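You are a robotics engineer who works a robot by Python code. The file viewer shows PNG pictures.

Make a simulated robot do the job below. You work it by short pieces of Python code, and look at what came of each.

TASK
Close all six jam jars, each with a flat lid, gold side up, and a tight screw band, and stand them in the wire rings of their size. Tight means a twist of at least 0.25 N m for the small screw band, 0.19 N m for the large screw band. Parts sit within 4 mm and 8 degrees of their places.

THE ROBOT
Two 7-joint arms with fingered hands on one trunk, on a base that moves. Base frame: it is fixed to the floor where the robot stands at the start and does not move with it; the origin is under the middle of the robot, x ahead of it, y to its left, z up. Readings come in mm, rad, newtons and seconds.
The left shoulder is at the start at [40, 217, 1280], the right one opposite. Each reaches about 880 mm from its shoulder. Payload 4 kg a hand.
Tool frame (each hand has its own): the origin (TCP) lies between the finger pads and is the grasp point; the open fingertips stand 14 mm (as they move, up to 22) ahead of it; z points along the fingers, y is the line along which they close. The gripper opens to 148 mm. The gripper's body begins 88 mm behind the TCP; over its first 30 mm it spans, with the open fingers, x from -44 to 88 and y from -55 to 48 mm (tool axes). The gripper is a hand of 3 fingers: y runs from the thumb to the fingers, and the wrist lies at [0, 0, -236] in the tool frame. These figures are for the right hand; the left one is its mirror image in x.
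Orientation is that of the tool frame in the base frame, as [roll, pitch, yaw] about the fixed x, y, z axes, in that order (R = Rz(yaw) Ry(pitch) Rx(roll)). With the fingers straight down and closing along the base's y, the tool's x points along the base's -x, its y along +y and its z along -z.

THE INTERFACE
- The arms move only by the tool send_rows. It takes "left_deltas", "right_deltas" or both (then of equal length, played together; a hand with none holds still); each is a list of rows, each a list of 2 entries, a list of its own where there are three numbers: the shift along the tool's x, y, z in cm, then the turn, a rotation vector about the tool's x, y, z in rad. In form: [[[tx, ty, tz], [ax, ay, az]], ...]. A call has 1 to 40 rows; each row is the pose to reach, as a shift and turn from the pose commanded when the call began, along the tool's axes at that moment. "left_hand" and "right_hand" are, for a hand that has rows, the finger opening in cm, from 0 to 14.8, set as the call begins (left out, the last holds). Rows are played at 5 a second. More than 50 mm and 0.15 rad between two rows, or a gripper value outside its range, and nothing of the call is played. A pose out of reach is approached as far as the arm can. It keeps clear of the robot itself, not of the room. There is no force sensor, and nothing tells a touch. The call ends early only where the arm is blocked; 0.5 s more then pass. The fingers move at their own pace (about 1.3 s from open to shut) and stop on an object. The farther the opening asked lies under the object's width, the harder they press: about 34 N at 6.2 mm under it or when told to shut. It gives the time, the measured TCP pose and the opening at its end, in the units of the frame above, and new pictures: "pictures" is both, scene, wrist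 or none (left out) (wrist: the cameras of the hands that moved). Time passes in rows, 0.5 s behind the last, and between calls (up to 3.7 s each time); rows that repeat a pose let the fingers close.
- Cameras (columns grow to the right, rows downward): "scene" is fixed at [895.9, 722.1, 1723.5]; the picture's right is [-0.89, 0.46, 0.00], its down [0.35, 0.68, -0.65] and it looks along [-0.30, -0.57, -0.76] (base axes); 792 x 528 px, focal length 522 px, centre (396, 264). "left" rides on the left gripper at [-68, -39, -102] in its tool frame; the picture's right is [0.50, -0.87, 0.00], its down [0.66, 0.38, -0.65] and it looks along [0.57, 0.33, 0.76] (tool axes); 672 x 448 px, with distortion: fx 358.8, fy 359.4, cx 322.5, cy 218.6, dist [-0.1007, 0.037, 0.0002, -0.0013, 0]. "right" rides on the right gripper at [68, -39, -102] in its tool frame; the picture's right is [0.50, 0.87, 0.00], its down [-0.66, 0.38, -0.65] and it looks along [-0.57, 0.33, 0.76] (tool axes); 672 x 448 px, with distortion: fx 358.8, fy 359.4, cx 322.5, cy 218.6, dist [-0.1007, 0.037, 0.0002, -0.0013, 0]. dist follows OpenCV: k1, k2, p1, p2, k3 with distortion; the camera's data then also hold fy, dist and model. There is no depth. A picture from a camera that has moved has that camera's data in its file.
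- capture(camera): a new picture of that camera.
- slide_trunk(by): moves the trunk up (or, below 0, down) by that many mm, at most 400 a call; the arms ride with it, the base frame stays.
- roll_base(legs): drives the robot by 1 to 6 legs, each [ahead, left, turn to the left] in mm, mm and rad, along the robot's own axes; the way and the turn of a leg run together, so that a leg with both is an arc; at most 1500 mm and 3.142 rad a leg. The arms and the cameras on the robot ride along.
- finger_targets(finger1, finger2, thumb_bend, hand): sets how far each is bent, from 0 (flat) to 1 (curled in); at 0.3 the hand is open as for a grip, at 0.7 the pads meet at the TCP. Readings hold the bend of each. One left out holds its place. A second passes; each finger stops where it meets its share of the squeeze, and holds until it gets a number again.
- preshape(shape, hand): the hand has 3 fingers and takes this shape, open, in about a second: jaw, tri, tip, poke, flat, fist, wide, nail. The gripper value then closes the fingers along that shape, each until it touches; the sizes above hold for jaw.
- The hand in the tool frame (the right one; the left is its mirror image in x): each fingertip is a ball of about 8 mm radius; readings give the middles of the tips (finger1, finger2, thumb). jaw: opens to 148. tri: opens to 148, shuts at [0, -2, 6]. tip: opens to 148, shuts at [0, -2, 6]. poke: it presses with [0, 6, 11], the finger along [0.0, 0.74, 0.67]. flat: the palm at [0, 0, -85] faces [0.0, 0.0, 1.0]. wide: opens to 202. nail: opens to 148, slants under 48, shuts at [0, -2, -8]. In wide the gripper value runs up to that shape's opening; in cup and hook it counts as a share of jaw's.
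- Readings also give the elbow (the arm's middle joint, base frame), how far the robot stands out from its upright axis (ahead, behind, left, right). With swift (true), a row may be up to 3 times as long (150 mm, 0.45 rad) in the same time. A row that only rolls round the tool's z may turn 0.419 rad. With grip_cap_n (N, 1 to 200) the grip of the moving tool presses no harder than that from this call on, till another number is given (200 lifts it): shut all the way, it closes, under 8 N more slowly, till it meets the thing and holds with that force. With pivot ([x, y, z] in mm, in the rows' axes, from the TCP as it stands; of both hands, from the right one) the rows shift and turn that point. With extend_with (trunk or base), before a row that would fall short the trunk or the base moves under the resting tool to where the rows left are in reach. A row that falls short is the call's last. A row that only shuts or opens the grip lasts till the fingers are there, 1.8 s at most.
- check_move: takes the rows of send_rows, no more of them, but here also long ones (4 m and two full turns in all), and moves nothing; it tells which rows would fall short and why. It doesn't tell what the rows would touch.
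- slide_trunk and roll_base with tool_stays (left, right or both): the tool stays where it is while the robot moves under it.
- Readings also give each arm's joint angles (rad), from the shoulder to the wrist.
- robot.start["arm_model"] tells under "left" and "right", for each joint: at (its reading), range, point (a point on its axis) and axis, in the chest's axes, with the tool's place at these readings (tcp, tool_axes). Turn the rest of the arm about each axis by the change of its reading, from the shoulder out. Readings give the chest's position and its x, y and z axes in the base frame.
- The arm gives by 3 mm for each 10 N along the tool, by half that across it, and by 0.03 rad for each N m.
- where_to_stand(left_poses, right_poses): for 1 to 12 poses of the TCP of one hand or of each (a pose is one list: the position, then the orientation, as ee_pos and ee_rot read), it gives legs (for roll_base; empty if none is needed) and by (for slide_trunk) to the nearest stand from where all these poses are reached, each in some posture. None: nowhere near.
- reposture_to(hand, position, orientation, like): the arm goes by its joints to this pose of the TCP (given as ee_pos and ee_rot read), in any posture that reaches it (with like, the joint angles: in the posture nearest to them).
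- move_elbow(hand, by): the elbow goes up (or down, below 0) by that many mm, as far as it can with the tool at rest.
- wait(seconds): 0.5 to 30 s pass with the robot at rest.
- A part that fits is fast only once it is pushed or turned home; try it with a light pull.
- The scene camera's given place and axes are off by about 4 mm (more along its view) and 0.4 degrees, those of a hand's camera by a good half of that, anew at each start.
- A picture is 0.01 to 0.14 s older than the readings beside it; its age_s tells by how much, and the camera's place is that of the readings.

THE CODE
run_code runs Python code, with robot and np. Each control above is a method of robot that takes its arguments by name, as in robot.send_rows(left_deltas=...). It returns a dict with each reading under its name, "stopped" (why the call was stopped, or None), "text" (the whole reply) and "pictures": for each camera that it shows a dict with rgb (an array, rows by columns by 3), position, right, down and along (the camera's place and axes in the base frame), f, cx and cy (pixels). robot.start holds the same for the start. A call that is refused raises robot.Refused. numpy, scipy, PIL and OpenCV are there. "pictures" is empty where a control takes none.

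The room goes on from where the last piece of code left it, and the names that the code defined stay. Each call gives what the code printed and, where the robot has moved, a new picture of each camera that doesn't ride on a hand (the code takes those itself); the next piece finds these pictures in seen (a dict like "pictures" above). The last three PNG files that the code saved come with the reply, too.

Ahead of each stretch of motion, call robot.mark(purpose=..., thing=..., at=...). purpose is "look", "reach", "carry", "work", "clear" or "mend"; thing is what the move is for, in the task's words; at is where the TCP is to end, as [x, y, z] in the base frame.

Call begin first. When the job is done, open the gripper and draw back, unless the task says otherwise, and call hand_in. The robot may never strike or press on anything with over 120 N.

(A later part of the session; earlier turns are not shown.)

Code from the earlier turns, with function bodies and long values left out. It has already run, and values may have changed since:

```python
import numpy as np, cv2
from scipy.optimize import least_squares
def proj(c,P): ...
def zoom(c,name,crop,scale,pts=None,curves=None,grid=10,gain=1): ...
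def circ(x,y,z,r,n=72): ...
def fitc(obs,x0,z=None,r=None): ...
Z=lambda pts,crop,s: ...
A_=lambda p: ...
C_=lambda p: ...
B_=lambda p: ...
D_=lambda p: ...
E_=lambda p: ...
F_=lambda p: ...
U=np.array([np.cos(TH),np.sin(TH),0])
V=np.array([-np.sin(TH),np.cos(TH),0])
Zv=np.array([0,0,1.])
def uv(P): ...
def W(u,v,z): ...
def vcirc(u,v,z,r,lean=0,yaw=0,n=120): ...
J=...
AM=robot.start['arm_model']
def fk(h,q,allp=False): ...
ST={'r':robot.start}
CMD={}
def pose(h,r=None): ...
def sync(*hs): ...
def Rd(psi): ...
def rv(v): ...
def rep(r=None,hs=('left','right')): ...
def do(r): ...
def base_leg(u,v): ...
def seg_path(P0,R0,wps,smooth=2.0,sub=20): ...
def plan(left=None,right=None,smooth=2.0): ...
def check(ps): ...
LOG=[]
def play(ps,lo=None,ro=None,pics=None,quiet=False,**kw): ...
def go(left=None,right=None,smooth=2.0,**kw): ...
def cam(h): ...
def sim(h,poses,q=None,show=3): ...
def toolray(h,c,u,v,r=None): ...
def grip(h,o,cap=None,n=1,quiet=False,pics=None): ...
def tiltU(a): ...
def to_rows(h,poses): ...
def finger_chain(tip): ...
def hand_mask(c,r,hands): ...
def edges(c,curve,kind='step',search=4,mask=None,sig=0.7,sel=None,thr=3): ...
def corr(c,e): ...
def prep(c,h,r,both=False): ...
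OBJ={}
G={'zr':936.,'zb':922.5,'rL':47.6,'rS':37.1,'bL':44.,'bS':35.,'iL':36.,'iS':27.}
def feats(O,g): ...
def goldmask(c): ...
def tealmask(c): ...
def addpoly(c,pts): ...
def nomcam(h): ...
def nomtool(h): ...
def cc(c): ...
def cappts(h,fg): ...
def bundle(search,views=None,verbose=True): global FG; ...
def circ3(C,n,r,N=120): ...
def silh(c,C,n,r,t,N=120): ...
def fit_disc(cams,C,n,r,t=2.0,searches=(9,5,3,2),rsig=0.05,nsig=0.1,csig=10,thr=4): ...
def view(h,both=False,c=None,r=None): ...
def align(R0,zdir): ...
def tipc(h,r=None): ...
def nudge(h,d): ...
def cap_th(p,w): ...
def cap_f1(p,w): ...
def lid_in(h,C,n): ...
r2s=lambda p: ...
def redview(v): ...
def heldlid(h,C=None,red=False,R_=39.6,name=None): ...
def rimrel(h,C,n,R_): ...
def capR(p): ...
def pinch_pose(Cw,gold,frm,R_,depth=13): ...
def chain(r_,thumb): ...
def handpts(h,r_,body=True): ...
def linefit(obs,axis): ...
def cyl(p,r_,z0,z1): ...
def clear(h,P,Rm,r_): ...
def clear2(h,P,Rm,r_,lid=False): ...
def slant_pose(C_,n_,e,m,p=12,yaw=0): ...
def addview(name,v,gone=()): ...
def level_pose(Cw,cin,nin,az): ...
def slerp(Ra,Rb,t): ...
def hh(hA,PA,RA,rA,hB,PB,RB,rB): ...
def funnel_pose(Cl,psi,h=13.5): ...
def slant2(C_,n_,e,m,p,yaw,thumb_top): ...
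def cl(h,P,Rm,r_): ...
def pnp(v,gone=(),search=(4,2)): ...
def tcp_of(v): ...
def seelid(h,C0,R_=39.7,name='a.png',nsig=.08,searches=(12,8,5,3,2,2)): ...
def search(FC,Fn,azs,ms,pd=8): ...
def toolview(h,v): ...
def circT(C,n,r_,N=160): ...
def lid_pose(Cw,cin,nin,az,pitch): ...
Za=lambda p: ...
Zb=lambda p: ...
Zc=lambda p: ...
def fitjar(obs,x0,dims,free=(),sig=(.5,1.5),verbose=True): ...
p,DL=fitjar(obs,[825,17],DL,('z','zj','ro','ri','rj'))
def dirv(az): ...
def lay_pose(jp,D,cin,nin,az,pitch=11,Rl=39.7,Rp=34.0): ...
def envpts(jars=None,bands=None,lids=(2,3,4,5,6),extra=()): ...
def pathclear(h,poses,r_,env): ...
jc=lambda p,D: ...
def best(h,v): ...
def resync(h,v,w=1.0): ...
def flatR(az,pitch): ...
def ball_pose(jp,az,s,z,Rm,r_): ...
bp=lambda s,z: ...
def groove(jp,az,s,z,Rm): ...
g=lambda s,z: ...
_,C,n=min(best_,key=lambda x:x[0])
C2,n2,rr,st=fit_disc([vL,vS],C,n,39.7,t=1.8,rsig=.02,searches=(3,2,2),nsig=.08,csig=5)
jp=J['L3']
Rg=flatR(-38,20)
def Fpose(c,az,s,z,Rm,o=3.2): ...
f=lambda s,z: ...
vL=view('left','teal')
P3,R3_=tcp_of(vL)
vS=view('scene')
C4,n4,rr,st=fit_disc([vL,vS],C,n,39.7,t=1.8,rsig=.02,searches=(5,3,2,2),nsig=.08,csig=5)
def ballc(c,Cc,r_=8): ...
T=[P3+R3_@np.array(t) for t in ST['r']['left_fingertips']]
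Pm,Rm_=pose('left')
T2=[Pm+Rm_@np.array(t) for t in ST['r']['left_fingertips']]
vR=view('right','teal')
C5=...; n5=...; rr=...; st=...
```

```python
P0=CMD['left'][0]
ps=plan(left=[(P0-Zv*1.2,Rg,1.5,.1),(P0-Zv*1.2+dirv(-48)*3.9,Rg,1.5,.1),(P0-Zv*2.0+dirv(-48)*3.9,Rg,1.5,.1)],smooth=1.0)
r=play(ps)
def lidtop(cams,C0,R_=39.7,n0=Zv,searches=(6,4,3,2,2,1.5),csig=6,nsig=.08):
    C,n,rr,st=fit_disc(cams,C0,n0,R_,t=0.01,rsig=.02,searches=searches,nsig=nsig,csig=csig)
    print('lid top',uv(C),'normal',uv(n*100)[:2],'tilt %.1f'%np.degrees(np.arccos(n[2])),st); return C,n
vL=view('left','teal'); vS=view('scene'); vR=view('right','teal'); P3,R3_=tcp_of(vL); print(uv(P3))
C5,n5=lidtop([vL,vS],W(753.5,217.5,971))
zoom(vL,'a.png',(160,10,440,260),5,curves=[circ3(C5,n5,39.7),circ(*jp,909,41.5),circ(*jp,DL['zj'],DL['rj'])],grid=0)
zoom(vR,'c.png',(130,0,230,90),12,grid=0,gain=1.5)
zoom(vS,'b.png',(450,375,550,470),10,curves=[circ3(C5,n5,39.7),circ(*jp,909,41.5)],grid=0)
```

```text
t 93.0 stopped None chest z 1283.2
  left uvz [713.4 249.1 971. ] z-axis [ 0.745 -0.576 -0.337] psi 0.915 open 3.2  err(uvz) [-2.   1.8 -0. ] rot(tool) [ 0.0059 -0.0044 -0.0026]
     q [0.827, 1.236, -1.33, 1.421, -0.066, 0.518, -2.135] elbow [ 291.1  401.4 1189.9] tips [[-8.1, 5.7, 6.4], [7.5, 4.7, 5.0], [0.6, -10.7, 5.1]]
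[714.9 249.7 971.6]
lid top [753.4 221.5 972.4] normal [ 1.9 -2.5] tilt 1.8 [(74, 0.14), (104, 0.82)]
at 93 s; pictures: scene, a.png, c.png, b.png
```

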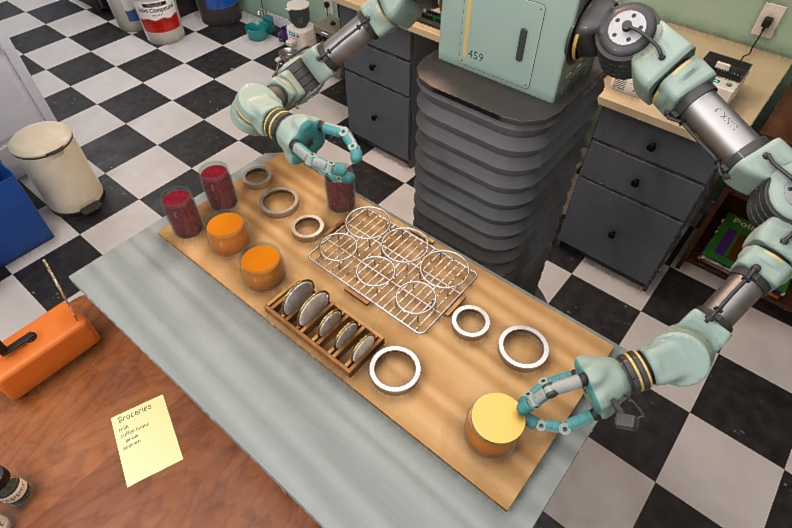

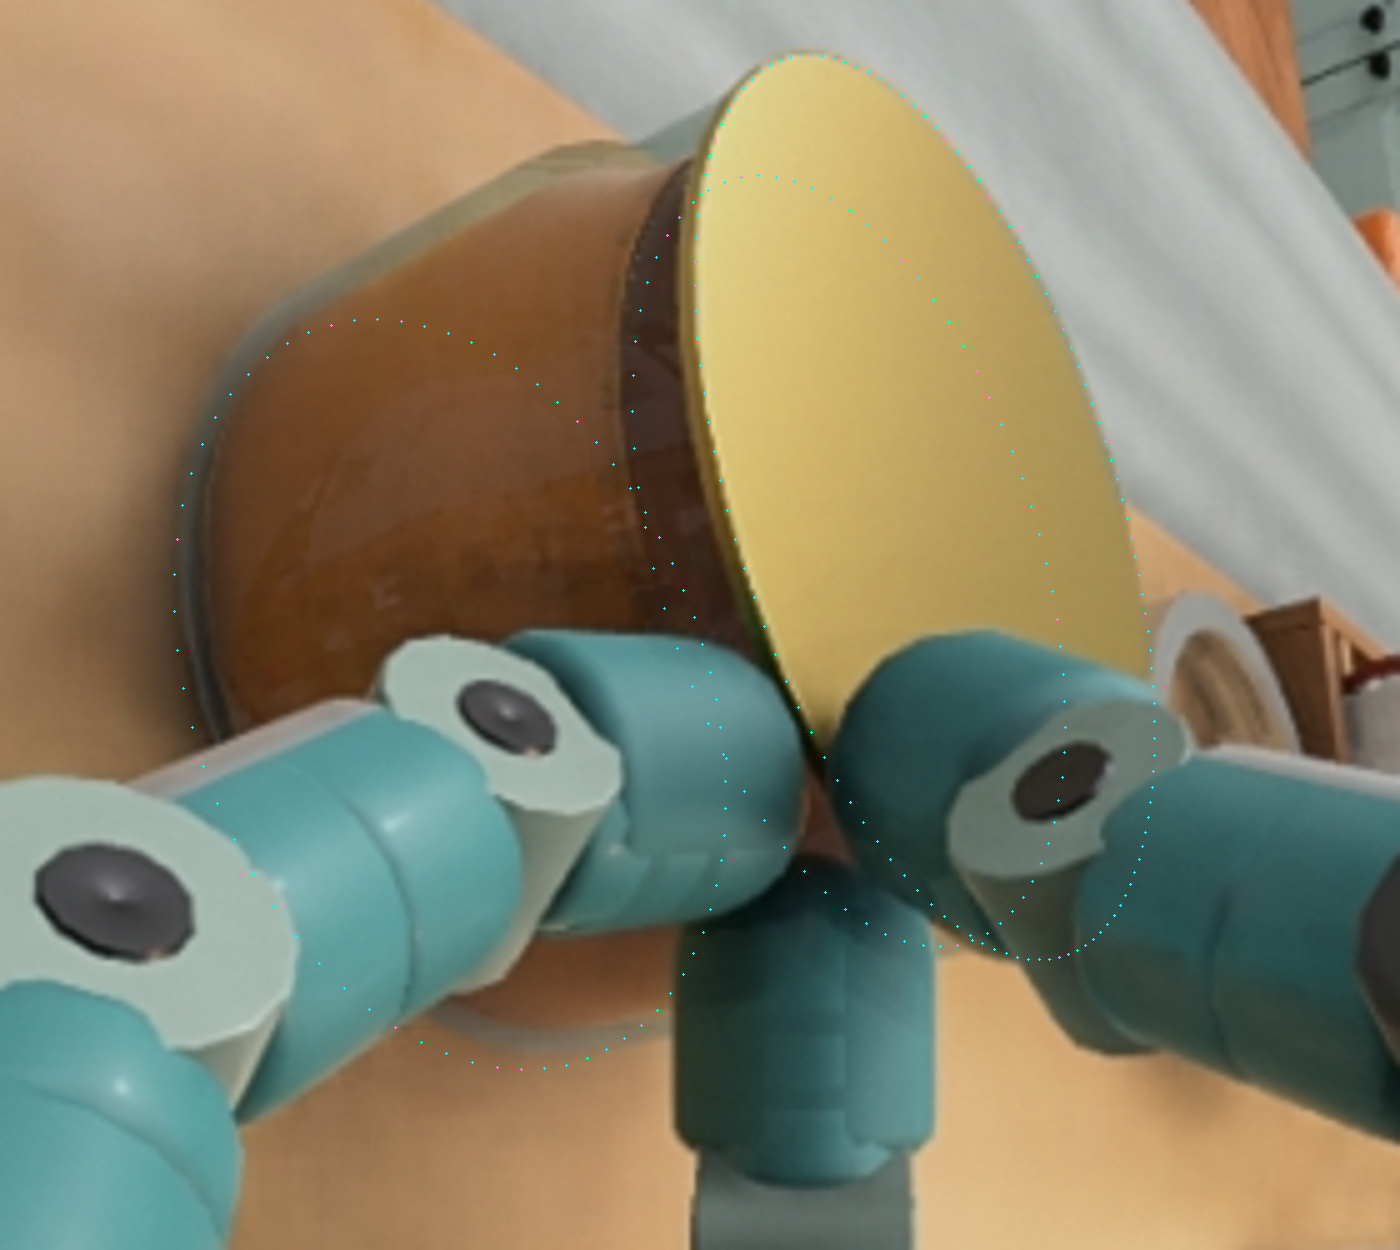

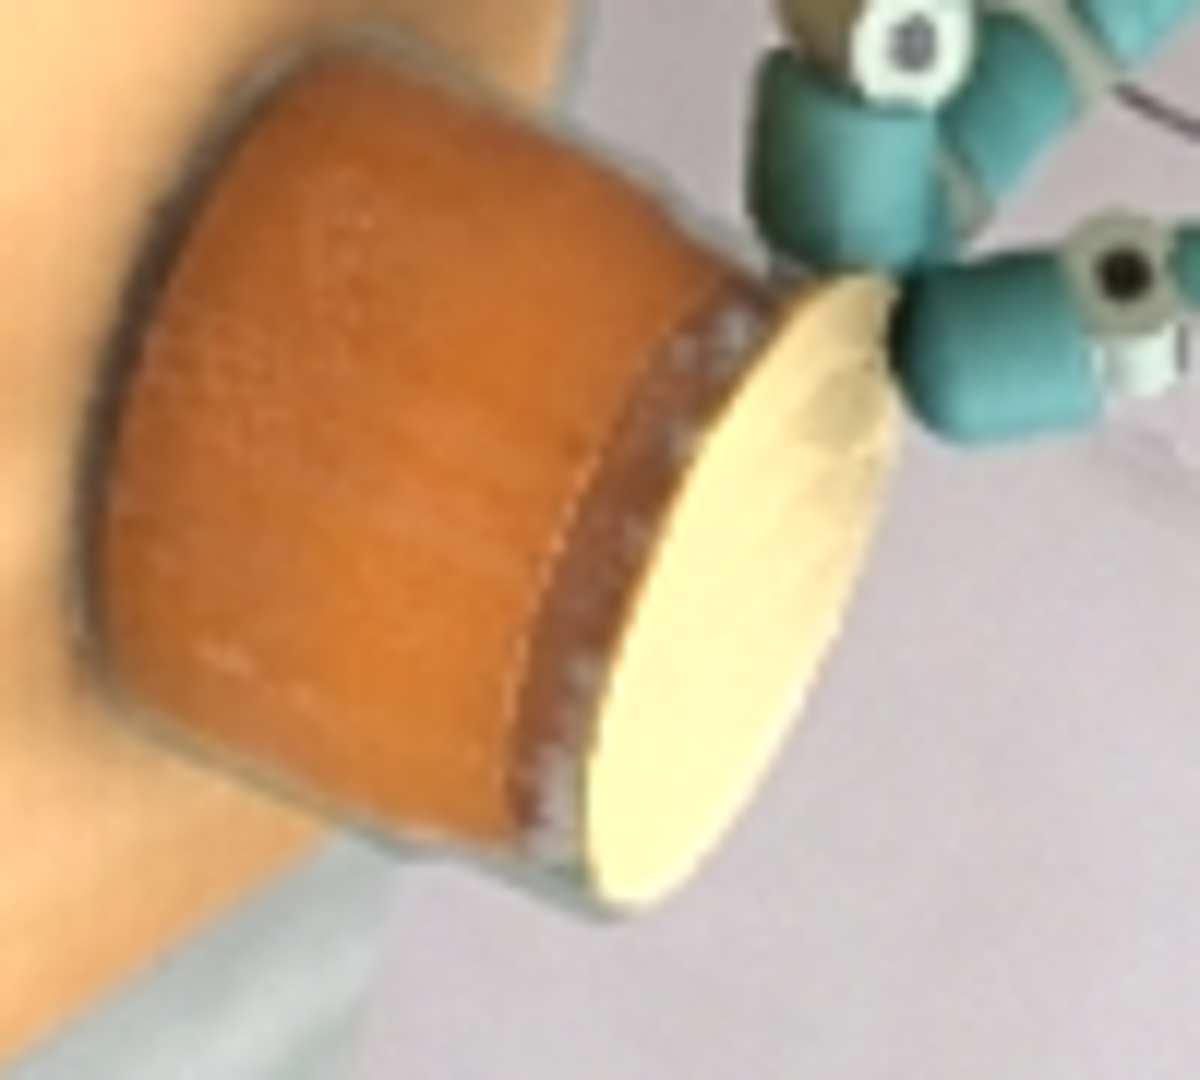

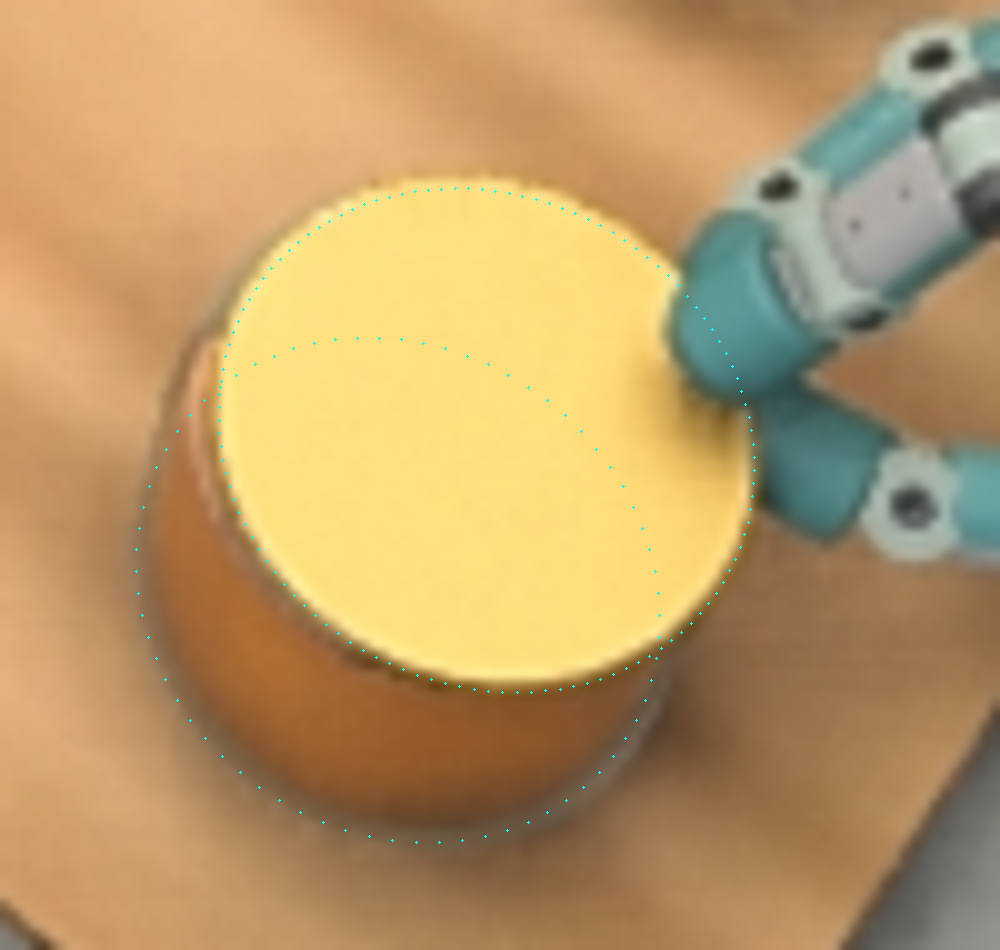

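```python
P0=CMD['left'][0]
ps=plan(left=[(P0+Zv*0.5-dirv(-48)*4.0,Rg,1.5,.1)],smooth=1.0)
r=play(ps)
vL=view('left','teal'); vS=view('scene'); vR=view('right','teal'); P3,R3_=tcp_of(vL); print(uv(P3))
C5,n5=lidtop([vL],W(752,220,971.5),csig=1.5)
zoom(vL,'a.png',(160,10,440,260),5,curves=[circ3(C5,n5,39.7)],grid=0)
zoom(vR,'c.png',(130,0,230,90),12,grid=0,gain=1.5)
```

```text
t 94.3 stopped None chest z 1283.6
  left uvz [712.3 250.  970.5] z-axis [ 0.743 -0.577 -0.338] psi 0.913 open 3.8  err(uvz) [-0.5 -0.2 -1. ] rot(tool) [ 0.0039 -0.0025 -0.002 ]
     q [0.822, 1.239, -1.328, 1.417, -0.068, 0.529, -2.14] elbow [ 288.1  401.1 1188. ] tips [[-8.1, 5.7, 6.4], [10.4, 3.9, 6.0], [-0.1, -9.0, 6.6]]
[712.8 249.9 970.1]
lid top [752.3 218.5 971.4] normal [ 0.  -0.1] tilt 0.1 [(78, 0.12)]
at 94 s; pictures: scene, a.png, c.png
```

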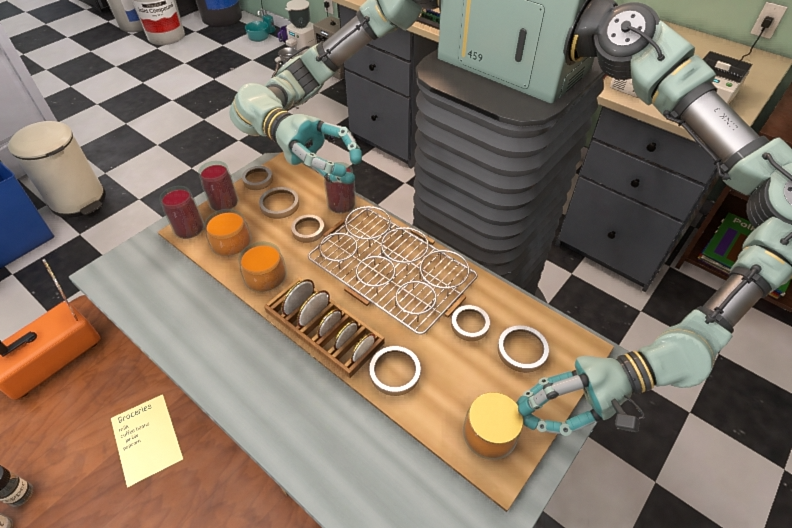

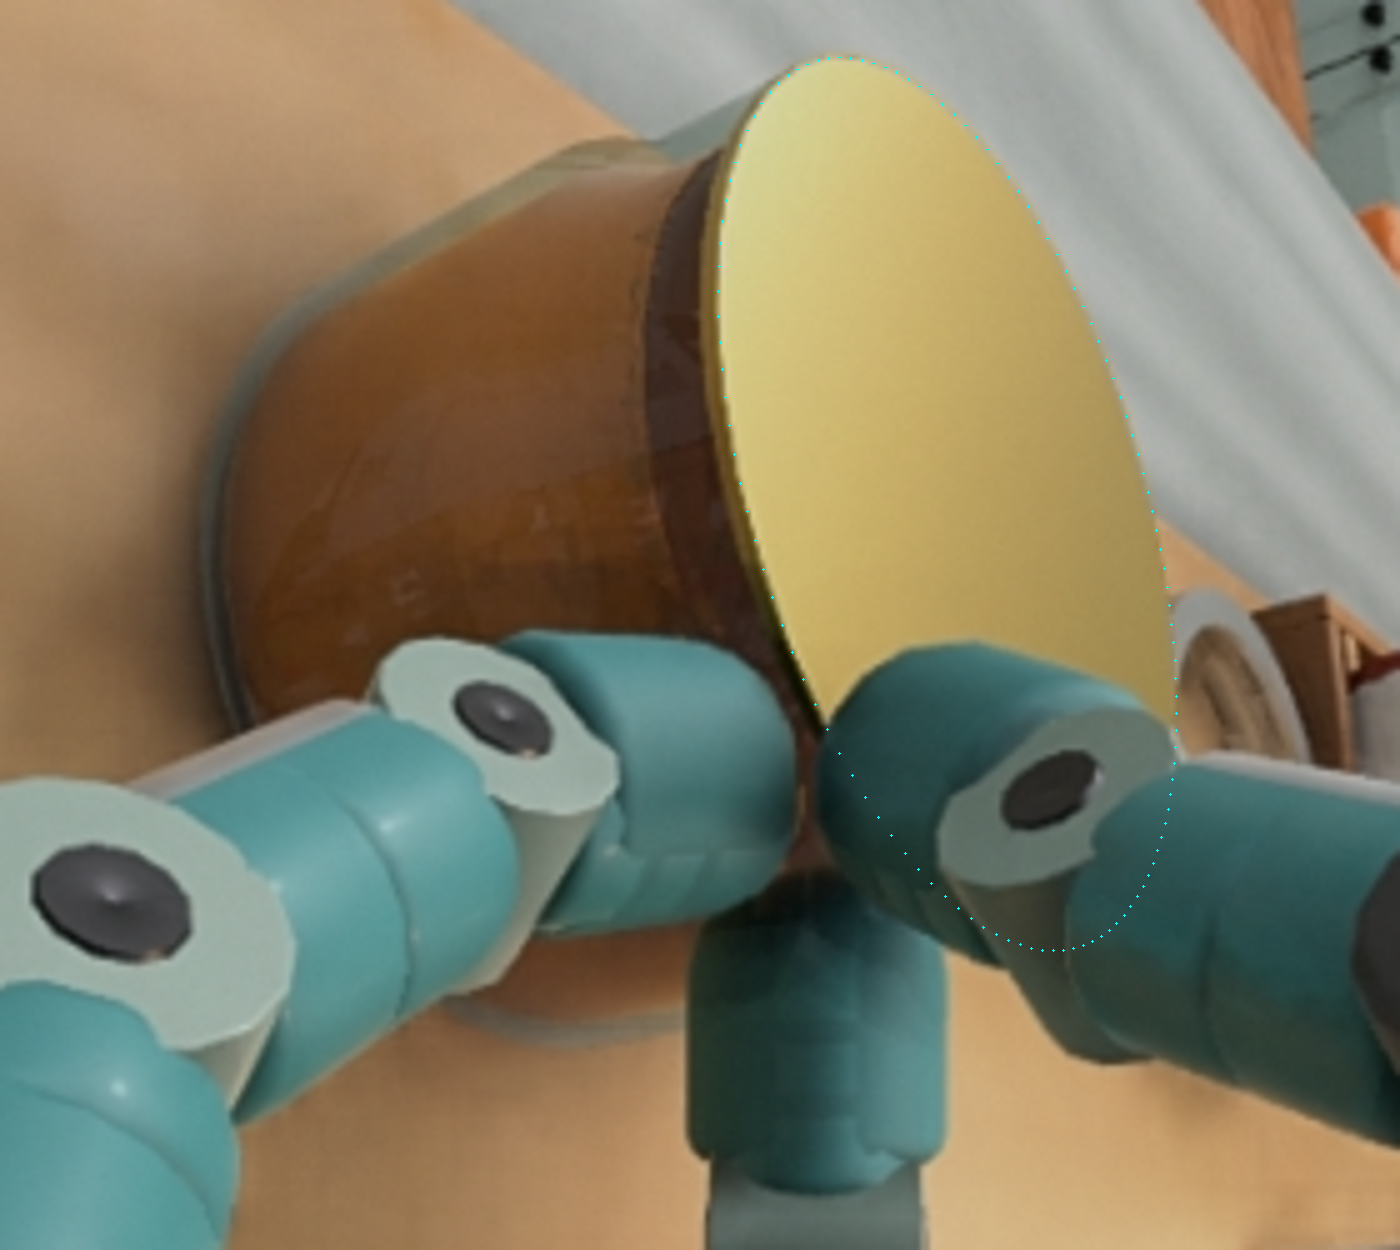

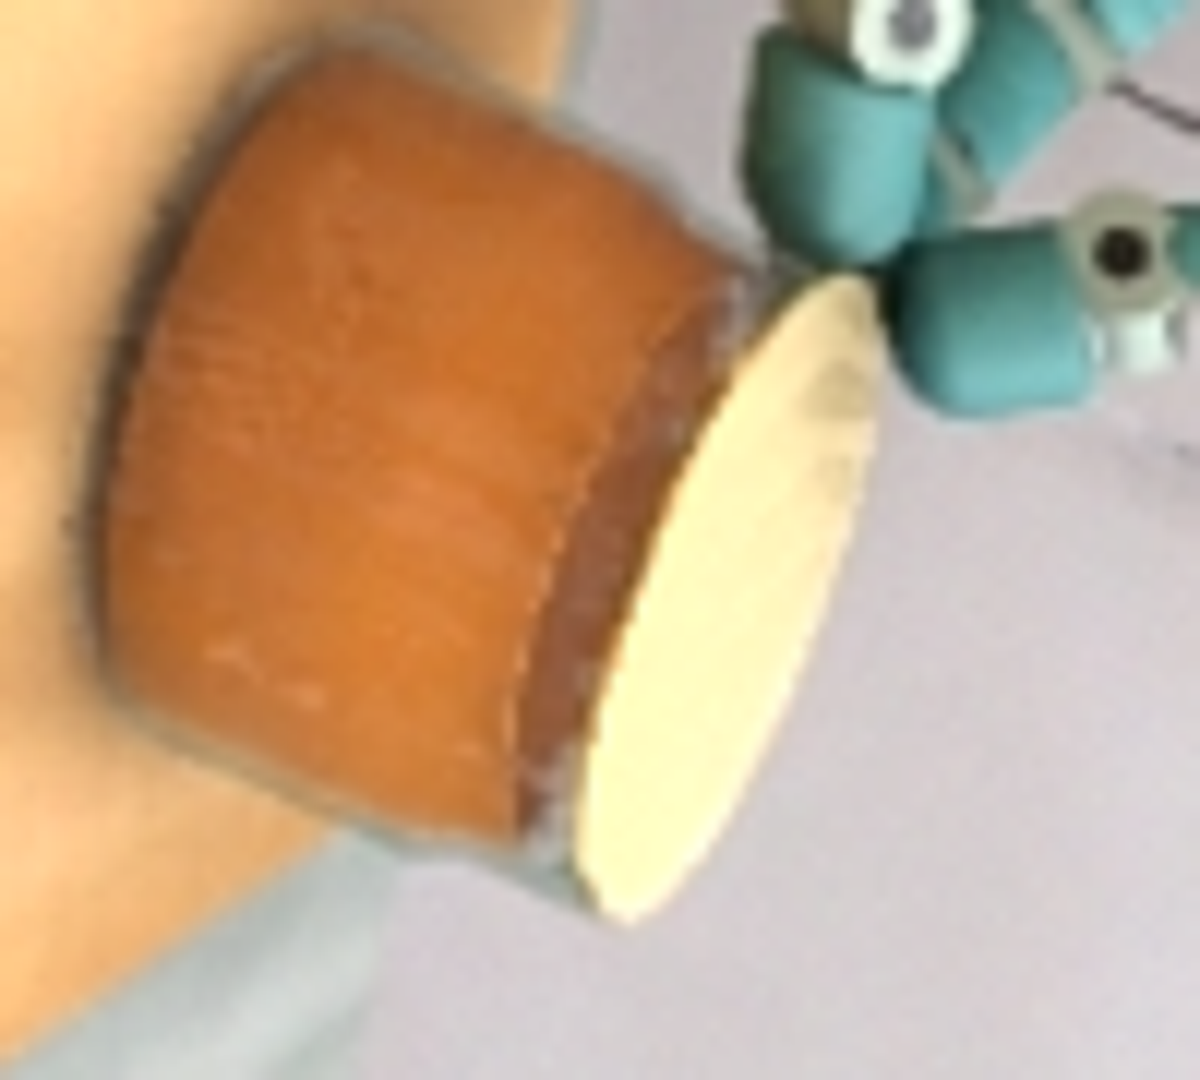

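```python
C5,n5=lidtop([vL,vS],C5); C6,n6=lidtop([vS],C5,csig=1)
zoom(vS,'b.png',(450,375,550,470),10,curves=[circ3(C5,n5,39.7),circ(*C5[:2],909,41.5)],grid=0)
zoom(vL,'a.png',(160,10,440,260),5,curves=[circ3(C5,n5,39.7),circ(*C5[:2],909,41.5),circ(*C5[:2],DL['zj'],DL['rj'])],grid=0)
b=OBJ['bL3']; P0=CMD['left'][0]
for psi in (68,188):
    wp=[(P0-dirv(-38)*25+Zv*15,Rg,12,.1),(np.r_[b,1020]+V*40,Rd(np.radians(68)),30,.14)]
    if psi>68: wp.append((np.r_[b,990],Rd(np.radians(psi)),30,.14))
    ps=plan(left=wp); print(len(ps['left'])); q=sim('left',ps['left'],show=4)
```

```text
lid top [753.4 217.2 970.6] normal [-0.   0.4] tilt 0.2 [(79, 0.1), (106, 0.24)]
lid top [753.8 217.3 971. ] normal [ 2.8 -0.6] tilt 1.6 [(105, 0.11)]
14
0 [ 0.84  1.23 -1.34  1.39 -0.09  0.55 -2.12] [ 292.7  399.8 1190.3] 0.0
4 [ 1.2   1.37 -1.7   1.62 -0.42  0.37 -1.59] [ 271.2  416.8 1243.9] 0.0
8 [ 2.3   1.09 -2.86  1.88 -1.44  0.44 -0.15] [ 328.7  384.8 1379.9] 0.001
12 [ 2.31  0.73 -2.9   1.86 -1.33  0.84 -0.06] [ 401.1  304.9 1448.5] 0.0
13 [ 2.3   0.71 -2.9   1.86 -1.32  0.87 -0.06] [ 405.7  298.9 1450.7] 0.0
29
0 [ 0.84  1.23 -1.34  1.39 -0.09  0.55 -2.12] [ 292.6  399.9 1190.3] 0.0
4 [ 1.26  1.37 -1.76  1.63 -0.47  0.36 -1.53] [ 271.7  417.1 1248. ] 0.0
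8 [ 2.31  1.06 -2.88  1.88 -1.44  0.45 -0.13] [ 334.1  379.7 1387.9] 0.001
12 [ 2.31  0.71 -2.92  1.86 -1.31  0.84  0.01] [ 405.6  298.5 1451.5] 0.0
16 [ 2.29  0.64 -2.95  1.87 -1.24  0.77  0.56] [ 419.5  279.6 1457.2] 0.0
20 [ 2.28  0.57 -3.    1.88 -1.15  0.67  1.11] [ 433.   258.4 1462.9] 0.001
24 [ 2.26  0.48 -3.06  1.89 -1.01  0.56  1.63] [ 447.4  232.2 1468.1] 0.001
28 [ 2.25  0.41 -3.11  1.9  -0.87  0.48  1.98] [ 458.3  210.1 1470.7] 0.0
28 [ 2.25  0.41 -3.11  1.9  -0.87  0.48  1.98] [ 458.3  210.1 1470.7] 0.0
at 94 s; pictures: b.png, a.png
```

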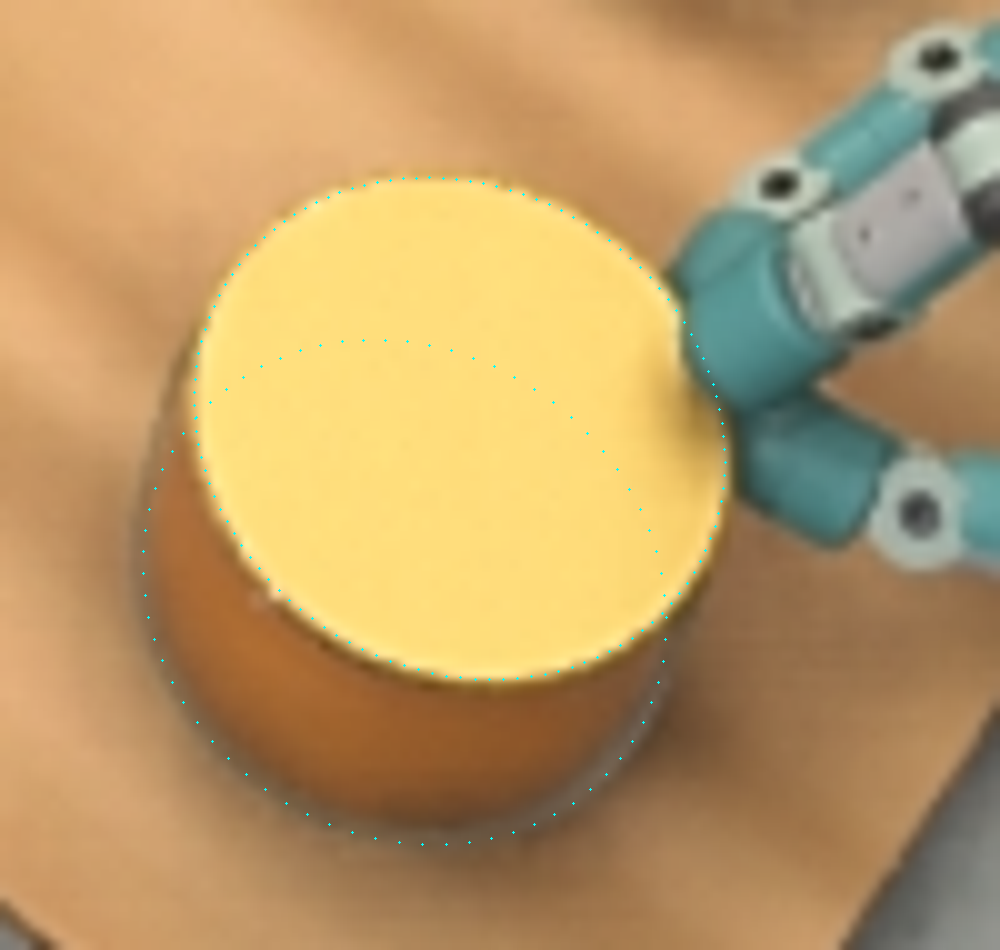

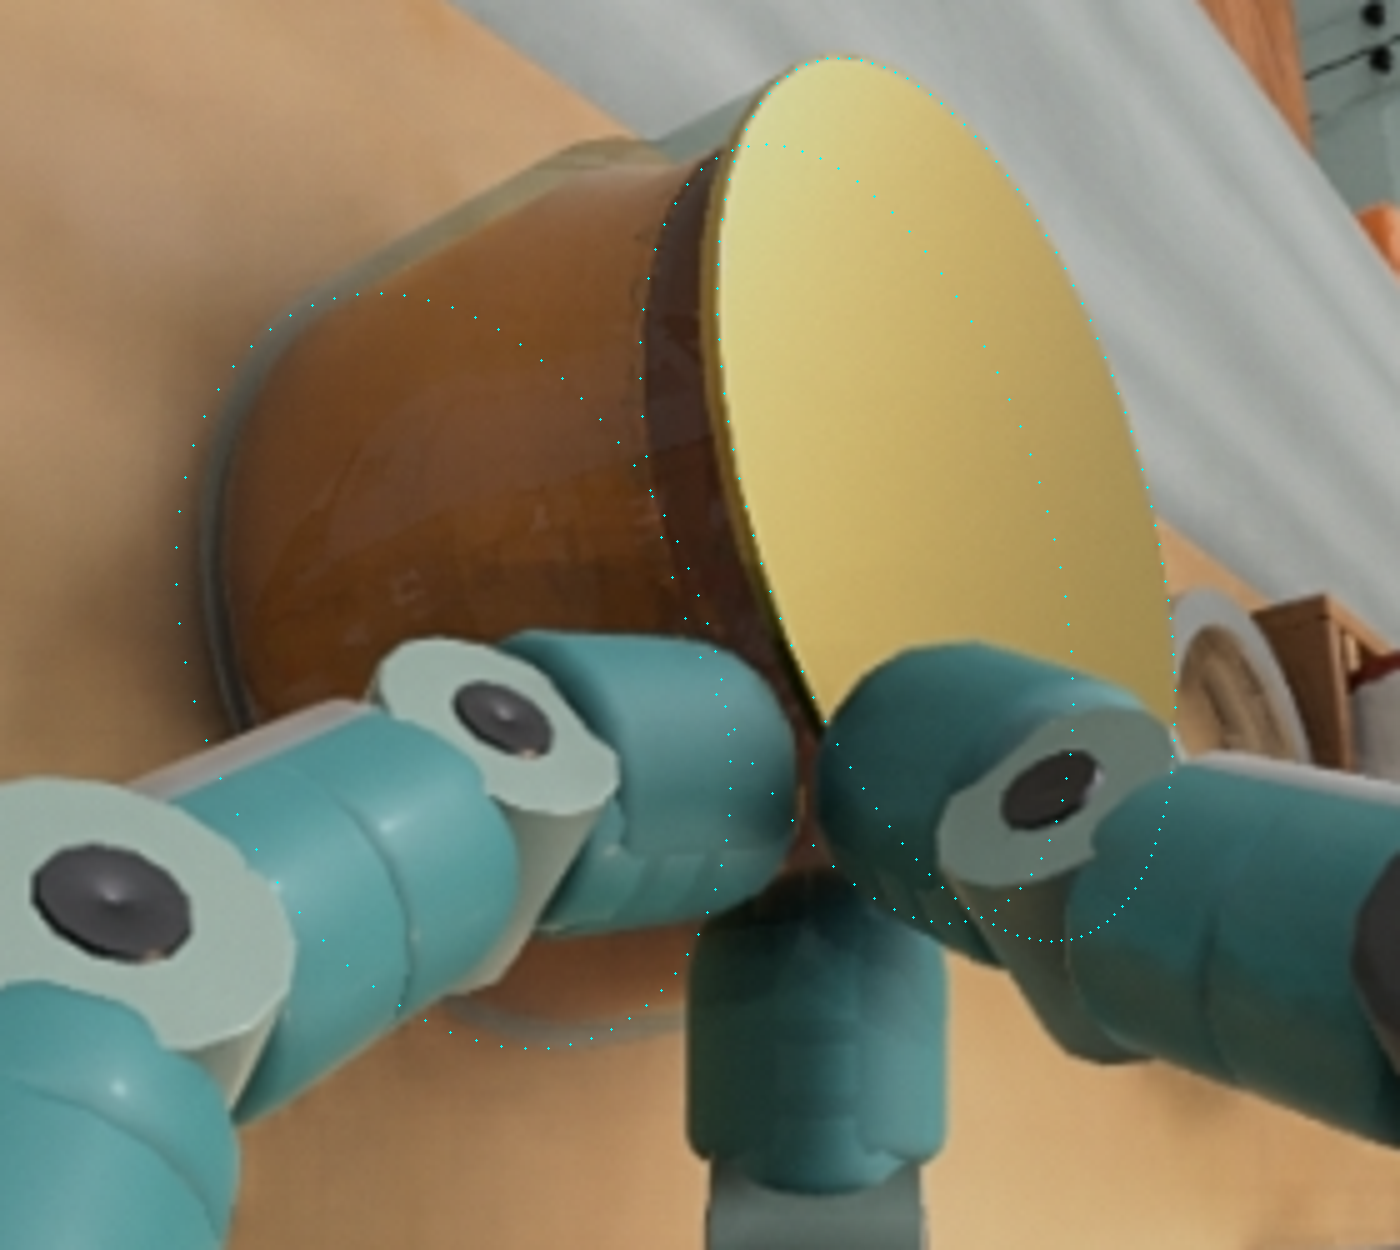

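```python
J['L3']=C5[:2].copy(); jp=J['L3']
print(np.round(AM['left']['range'],2).tolist()); print(np.round(AM['right']['range'],2).tolist())
for r_ in LOG[::2]:
    P_,R_=pose('left',r_); print(r_['time'],uv(P_),np.round(R_[:,2],2),r_['left_joint angles'],uv(r_['left_elbow']),r_['chest position'][2])
ps=plan(left=wp); check(ps)
```

```text
[[-1.15, 2.97], [-0.4, 2.57], [-2.57, 2.57], [0.03, 2.51], [-2.86, 2.86], [-2.86, 2.86], [-3.0, 3.0]]
[[-1.15, 2.97], [-0.4, 2.57], [-2.57, 2.57], [0.03, 2.51], [-2.86, 2.86], [-2.86, 2.86], [-3.0, 3.0]]
6.2 [ 528.2   82.5 1194. ] [-0. -0. -1.] [2.019, 0.895, -1.613, 2.121, -1.876, 2.077, -1.031] [ 405.9  333.8 1388.4] 1279.2
9.2 [ 528.4   82.8 1193.9] [ 0. -0. -1.] [2.019, 0.895, -1.613, 2.121, -1.876, 2.077, -1.031] [ 405.9  333.8 1388.4] 1279.1
18.0 [ 629.2  -44.7 1089.8] [ 0.28 -0.68 -0.68] [1.299, 0.862, -1.267, 1.81, -1.525, 1.257, -0.075] [ 431.1  327.7 1223.1] 1282.7
20.6 [ 627.3  -47.1 1089.6] [ 0.28 -0.68 -0.68] [1.299, 0.859, -1.267, 1.815, -1.531, 1.253, -0.065] [ 431.3  324.3 1221.4] 1282.7
28.4 [ 619.1  109.4 1129.7] [ 0.28 -0.66 -0.7 ] [1.377, 1.126, -1.241, 1.665, -1.428, 1.59, -0.506] [ 359.2  382.3 1257. ] 1282.7
31.2 [ 619.1  109.4 1129.9] [ 0.28 -0.66 -0.7 ] [1.372, 1.126, -1.241, 1.667, -1.426, 1.585, -0.506] [ 359.   381.6 1257.8] 1284.5
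42.8 [ 629.5  -39.8 1155.3] [ 0. -0. -1.] [2.044, 0.456, -1.913, 1.723, -1.676, 1.669, 2.225] [ 485.3  203.7 1429. ] 1284.1
45.6 [ 629.5  -39.8 1155.4] [ 0. -0. -1.] [2.044, 0.456, -1.913, 1.723, -1.676, 1.669, 2.225] [ 487.9  201.7 1428.1] 1284.1
48.4 [ 629.5  -39.8 1155.4] [ 0. -0. -1.] [2.044, 0.456, -1.913, 1.723, -1.676, 1.669, 2.225] [ 488.   199.  1431.3] 1284.1
52.7 [ 628.7  -34.9 1104.7] [-0. -0. -1.] [1.967, 0.468, -1.958, 1.77, -1.717, 1.566, 2.19] [ 495.2  207.  1403.5] 1283.8
55.5 [ 627.8  -34.5 1102.3] [-0. -0. -1.] [1.963, 0.468, -1.958, 1.773, -1.721, 1.56, 2.197] [ 493.2  206.3 1401.2] 1283.8
61.2 [640.8 -65.  955.2] [ 0.  0. -1.] [1.735, 0.325, -2.128, 1.663, -1.794, 1.237, 0.216] [ 533.5  158.1 1328.2] 1282.9
64.9 [6.447e+02 4.000e-01 9.526e+02] [ 0. -0. -1.] [1.754, 0.475, -2.166, 1.709, -1.805, 1.222, 0.124] [ 512.1  211.2 1330.3] 1282.9
69.9 [667.1  36.6 974.1] [-0.03 -0.83 -0.56] [1.344, 0.606, -1.761, 0.859, -1.124, 1.827, -2.555] [ 488.4  247.6 1210.1] 1282.2
72.2 [657.1  14.3 943.4] [-0.03 -0.83 -0.56] [1.281, 0.588, -1.733, 0.899, -1.11, 1.724, -2.506] [ 485.3  243.  1186. ] 1282.2
75.3 [ 660.1   23.1 1001.7] [-0.03 -0.83 -0.56] [1.389, 0.654, -1.751, 1.014, -1.096, 1.742, -2.426] [ 477.6  265.6 1224. ] 1285.5
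80.4 [711.3 254.8 975. ] [ 0.96 -0.25 -0.15] [0.646, 1.182, -1.171, 1.306, 0.131, 0.749, -2.498] [ 286.5  394.1 1164.7] 1282.8
85.3 [715.3 245.5 987.7] [ 0.96 -0.25 -0.15] [0.653, 1.199, -1.152, 1.367, 0.127, 0.684, -2.443] [ 281.8  394.8 1166.7] 1282.8
89.5 [708.6 252.7 971.8] [ 0.96 -0.25 -0.15] [0.611, 1.176, -1.131, 1.314, 0.112, 0.738, -2.477] [ 282.5  392.6 1157. ] 1283.8
93.0 [713.4 249.1 971. ] [ 0.91 -0.24 -0.34] [0.827, 1.236, -1.33, 1.421, -0.066, 0.518, -2.135] [ 291.1  401.4 1189.9] 1283.2
29 rows; every row is in reach
left fingertips at the last pose, as now bent (base frame): [[468.0, 385.0, 983.0], [483.0, 395.0, 983.0], [467.0, 401.0, 983.0]]
at 94 s; pictures: scene
```

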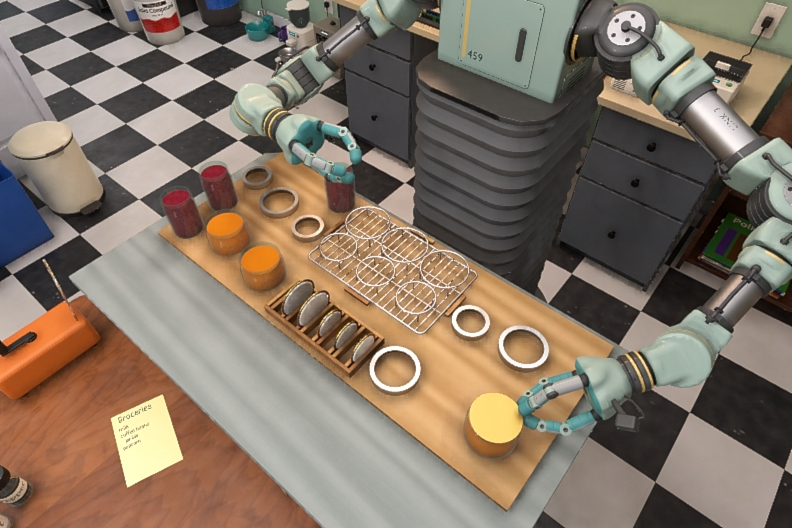

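```python
b=OBJ['bL3']; P0=CMD['left'][0]; Rb=Rd(np.radians(68))
wp=[(P0-dirv(-38)*28+Zv*14,Rg,12,.1),(np.r_[b,1005]+V*25+U*10,Rb,28,.13),(np.r_[b,965],Rb,20,.13)]
ps=plan(left=wp)
env=envpts(); print(len(ps['left']),pathclear('left',ps['left'][2:],60.5,env),pathclear('left',ps['left'][4:],60.5,env))
robot.mark(purpose='reach',thing='large screw band',at=list(np.r_[b,925]))
r=play(ps,lo=105)
vL=view('left','teal'); vv,e=pnp(vL); print(np.round(e,1),uv(tcp_of(vL)[0]),uv(tcp_of(vv)[0]),tipc('left'))
zoom(vv,'a.png',(0,0,672,448),2,curves=[circ(*b,924.3,43.45),circ(*b,924.3,35.6),circ(*b,909,43.45)],grid=0)
```

```text
17 (30.7, 14, 35, [554.0, 152.0, 924.0]) (30.7, 12, 35, [554.0, 152.0, 924.0])
t 98.9 stopped None chest z 1283.9
  left uvz [588.7 179.4 964.8] z-axis [-0.003  0.002 -1.   ] psi 1.183 open 101.8  err(uvz) [-0.2  1.5 -0.2] rot(tool) [-0.0036 -0.001   0.0042]
     q [1.789, 0.979, -2.159, 1.901, -1.97, 1.358, 0.115] elbow [ 402.   356.4 1318.7] tips [[-52.1, 30.3, 5.7], [52.7, 29.8, 5.5], [0.3, -59.9, 6.3]]
[-0.2  0.8  0.2 -0.6 -0.5  0.7] [588.8 179.6 963.7] [587.9 179.4 964.2] (array([0.2, 0.3]), 60.2, 5.8)
at 99 s; pictures: scene, a.png
```

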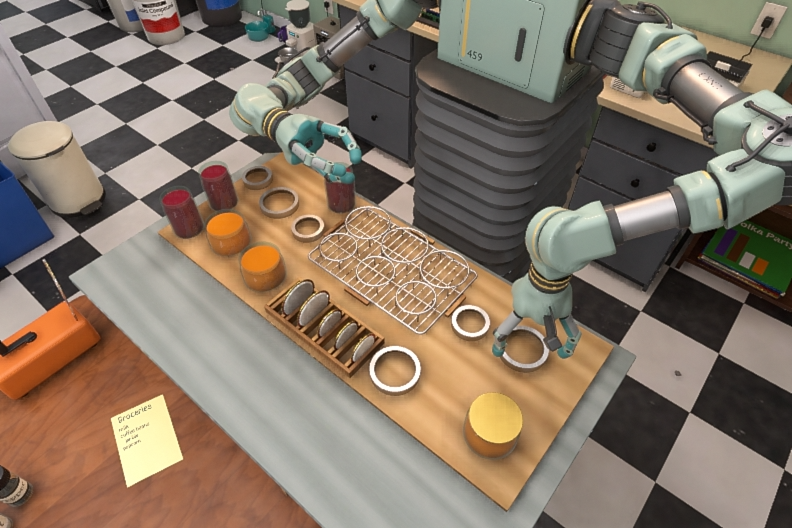

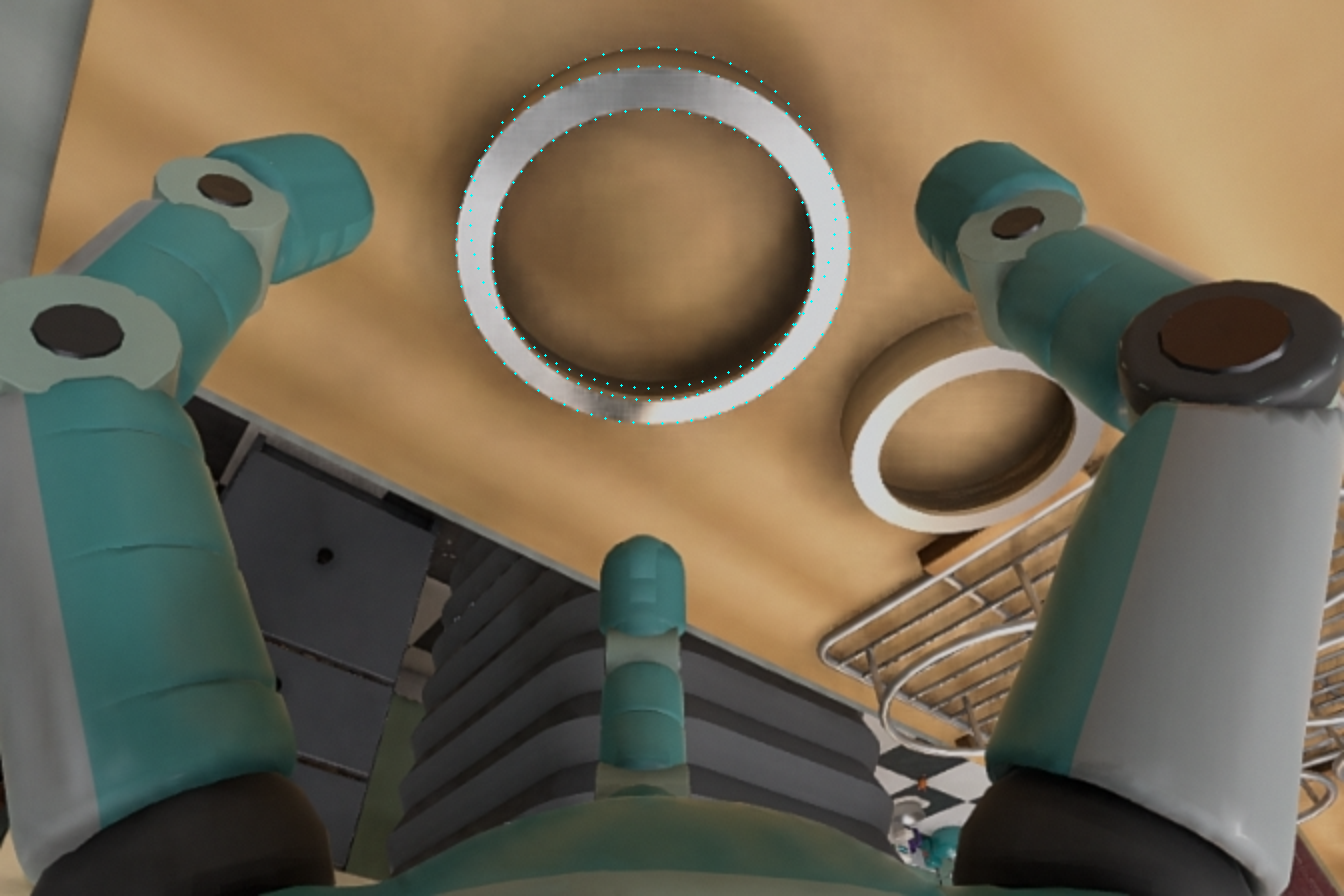

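```python
off=CMD['left'][0]-(tcp_of(vv)[0]*.6+pose('left')[0]*.4); print(uv(off))
Pb=np.r_[b,925.2]+off
r=go(left=[(Pb+Zv*10,Rb,12,.1),(Pb,Rb,5,.1)],smooth=1.5)
r=grip('left',79,200,n=2)
print(tipc('left'))
vL=view('left','teal'); tv=toolview('left',vL)
def band_in(h,v,k='L',z0=1.0,C0=None,name='a.png',searches=(6,4,3,2,2)):
    """top face of the held band in the tool frame, from its outer and inner edges"""
    tv=toolview(h,v); ro,ri=G['b'+k],G['i'+k]
    x=np.r_[C0 if C0 is not None else [0,0,z0],0,0]; a=np.linspace(0,2*np.pi,120,endpoint=False)
    def cur(x,r_): return x[:3]+r_*np.c_[np.cos(a),np.sin(a),0*a]@rv([x[3],x[4],0]).T
    for sr in searches:
        obs=[(r_,)+edges(tv,cur(x,r_),'step',sr,tv['mask'],thr=6) for r_ in (ro,ri)]
        def f(x):
            e=np.concatenate([((proj(tv,cur(x,r_)[i])-p)*nn).sum(1) for r_,i,p,nn in obs if len(i)])/(.15*sr)
            return np.r_[np.sign(e)*np.sqrt(np.log1p(e*e))*.5,x[3:]/.1]
        x=least_squares(f,x).x
    print('band top in tool',np.round(x[:3],1),'tilt',np.round(x[3:],3),[(len(i),round(float(np.median(np.abs(((proj(tv,cur(x,r_)[i])-p)*nn).sum(1)))),2)) for r_,i,p,nn in obs])
    if name: zoom(tv,name,(0,0,672,448),2,curves=[cur(x,ro),cur(x,ri)],grid=0)
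    return x
xb=band_in('left',vL)
```

```text
[ 0.7 -1.5  0.6]
t 100.4 stopped None chest z 1283.9
  left uvz [590.1 175.8 925.1] z-axis [-0.003  0.002 -1.   ] psi 1.183 open 101.8  err(uvz) [ 0.5 -0.6 -0.7] rot(tool) [-0.0036 -0.001   0.0042]
     q [1.686, 0.953, -2.152, 1.857, -2.005, 1.279, 0.157] elbow [ 409.5  347.5 1297.4] tips [[-52.1, 30.3, 5.7], [52.7, 29.8, 5.5], [0.3, -59.9, 6.3]]
t 102.0 stopped None chest z 1283.9
  left uvz [590.3 175.6 924.9] z-axis [-0.003  0.002 -1.   ] psi 1.183 open 81.6  err(uvz) [ 0.6 -0.8 -0.9] rot(tool) [-0.0036 -0.001   0.0042]
     q [1.686, 0.953, -2.152, 1.857, -2.005, 1.278, 0.157] elbow [ 408.2  347.7 1294.1] tips [[-41.0, 22.4, 5.7], [39.5, 21.6, 6.2], [0.8, -51.7, 6.4]]
(array([-1. , -3.9]), 47.9, 6.1)
band top in tool [-0.5 -3.8 -0.8] tilt [-0.004 -0.   ] [(94, 0.84), (118, 0.16)]
at 102 s; pictures: scene, a.png
```

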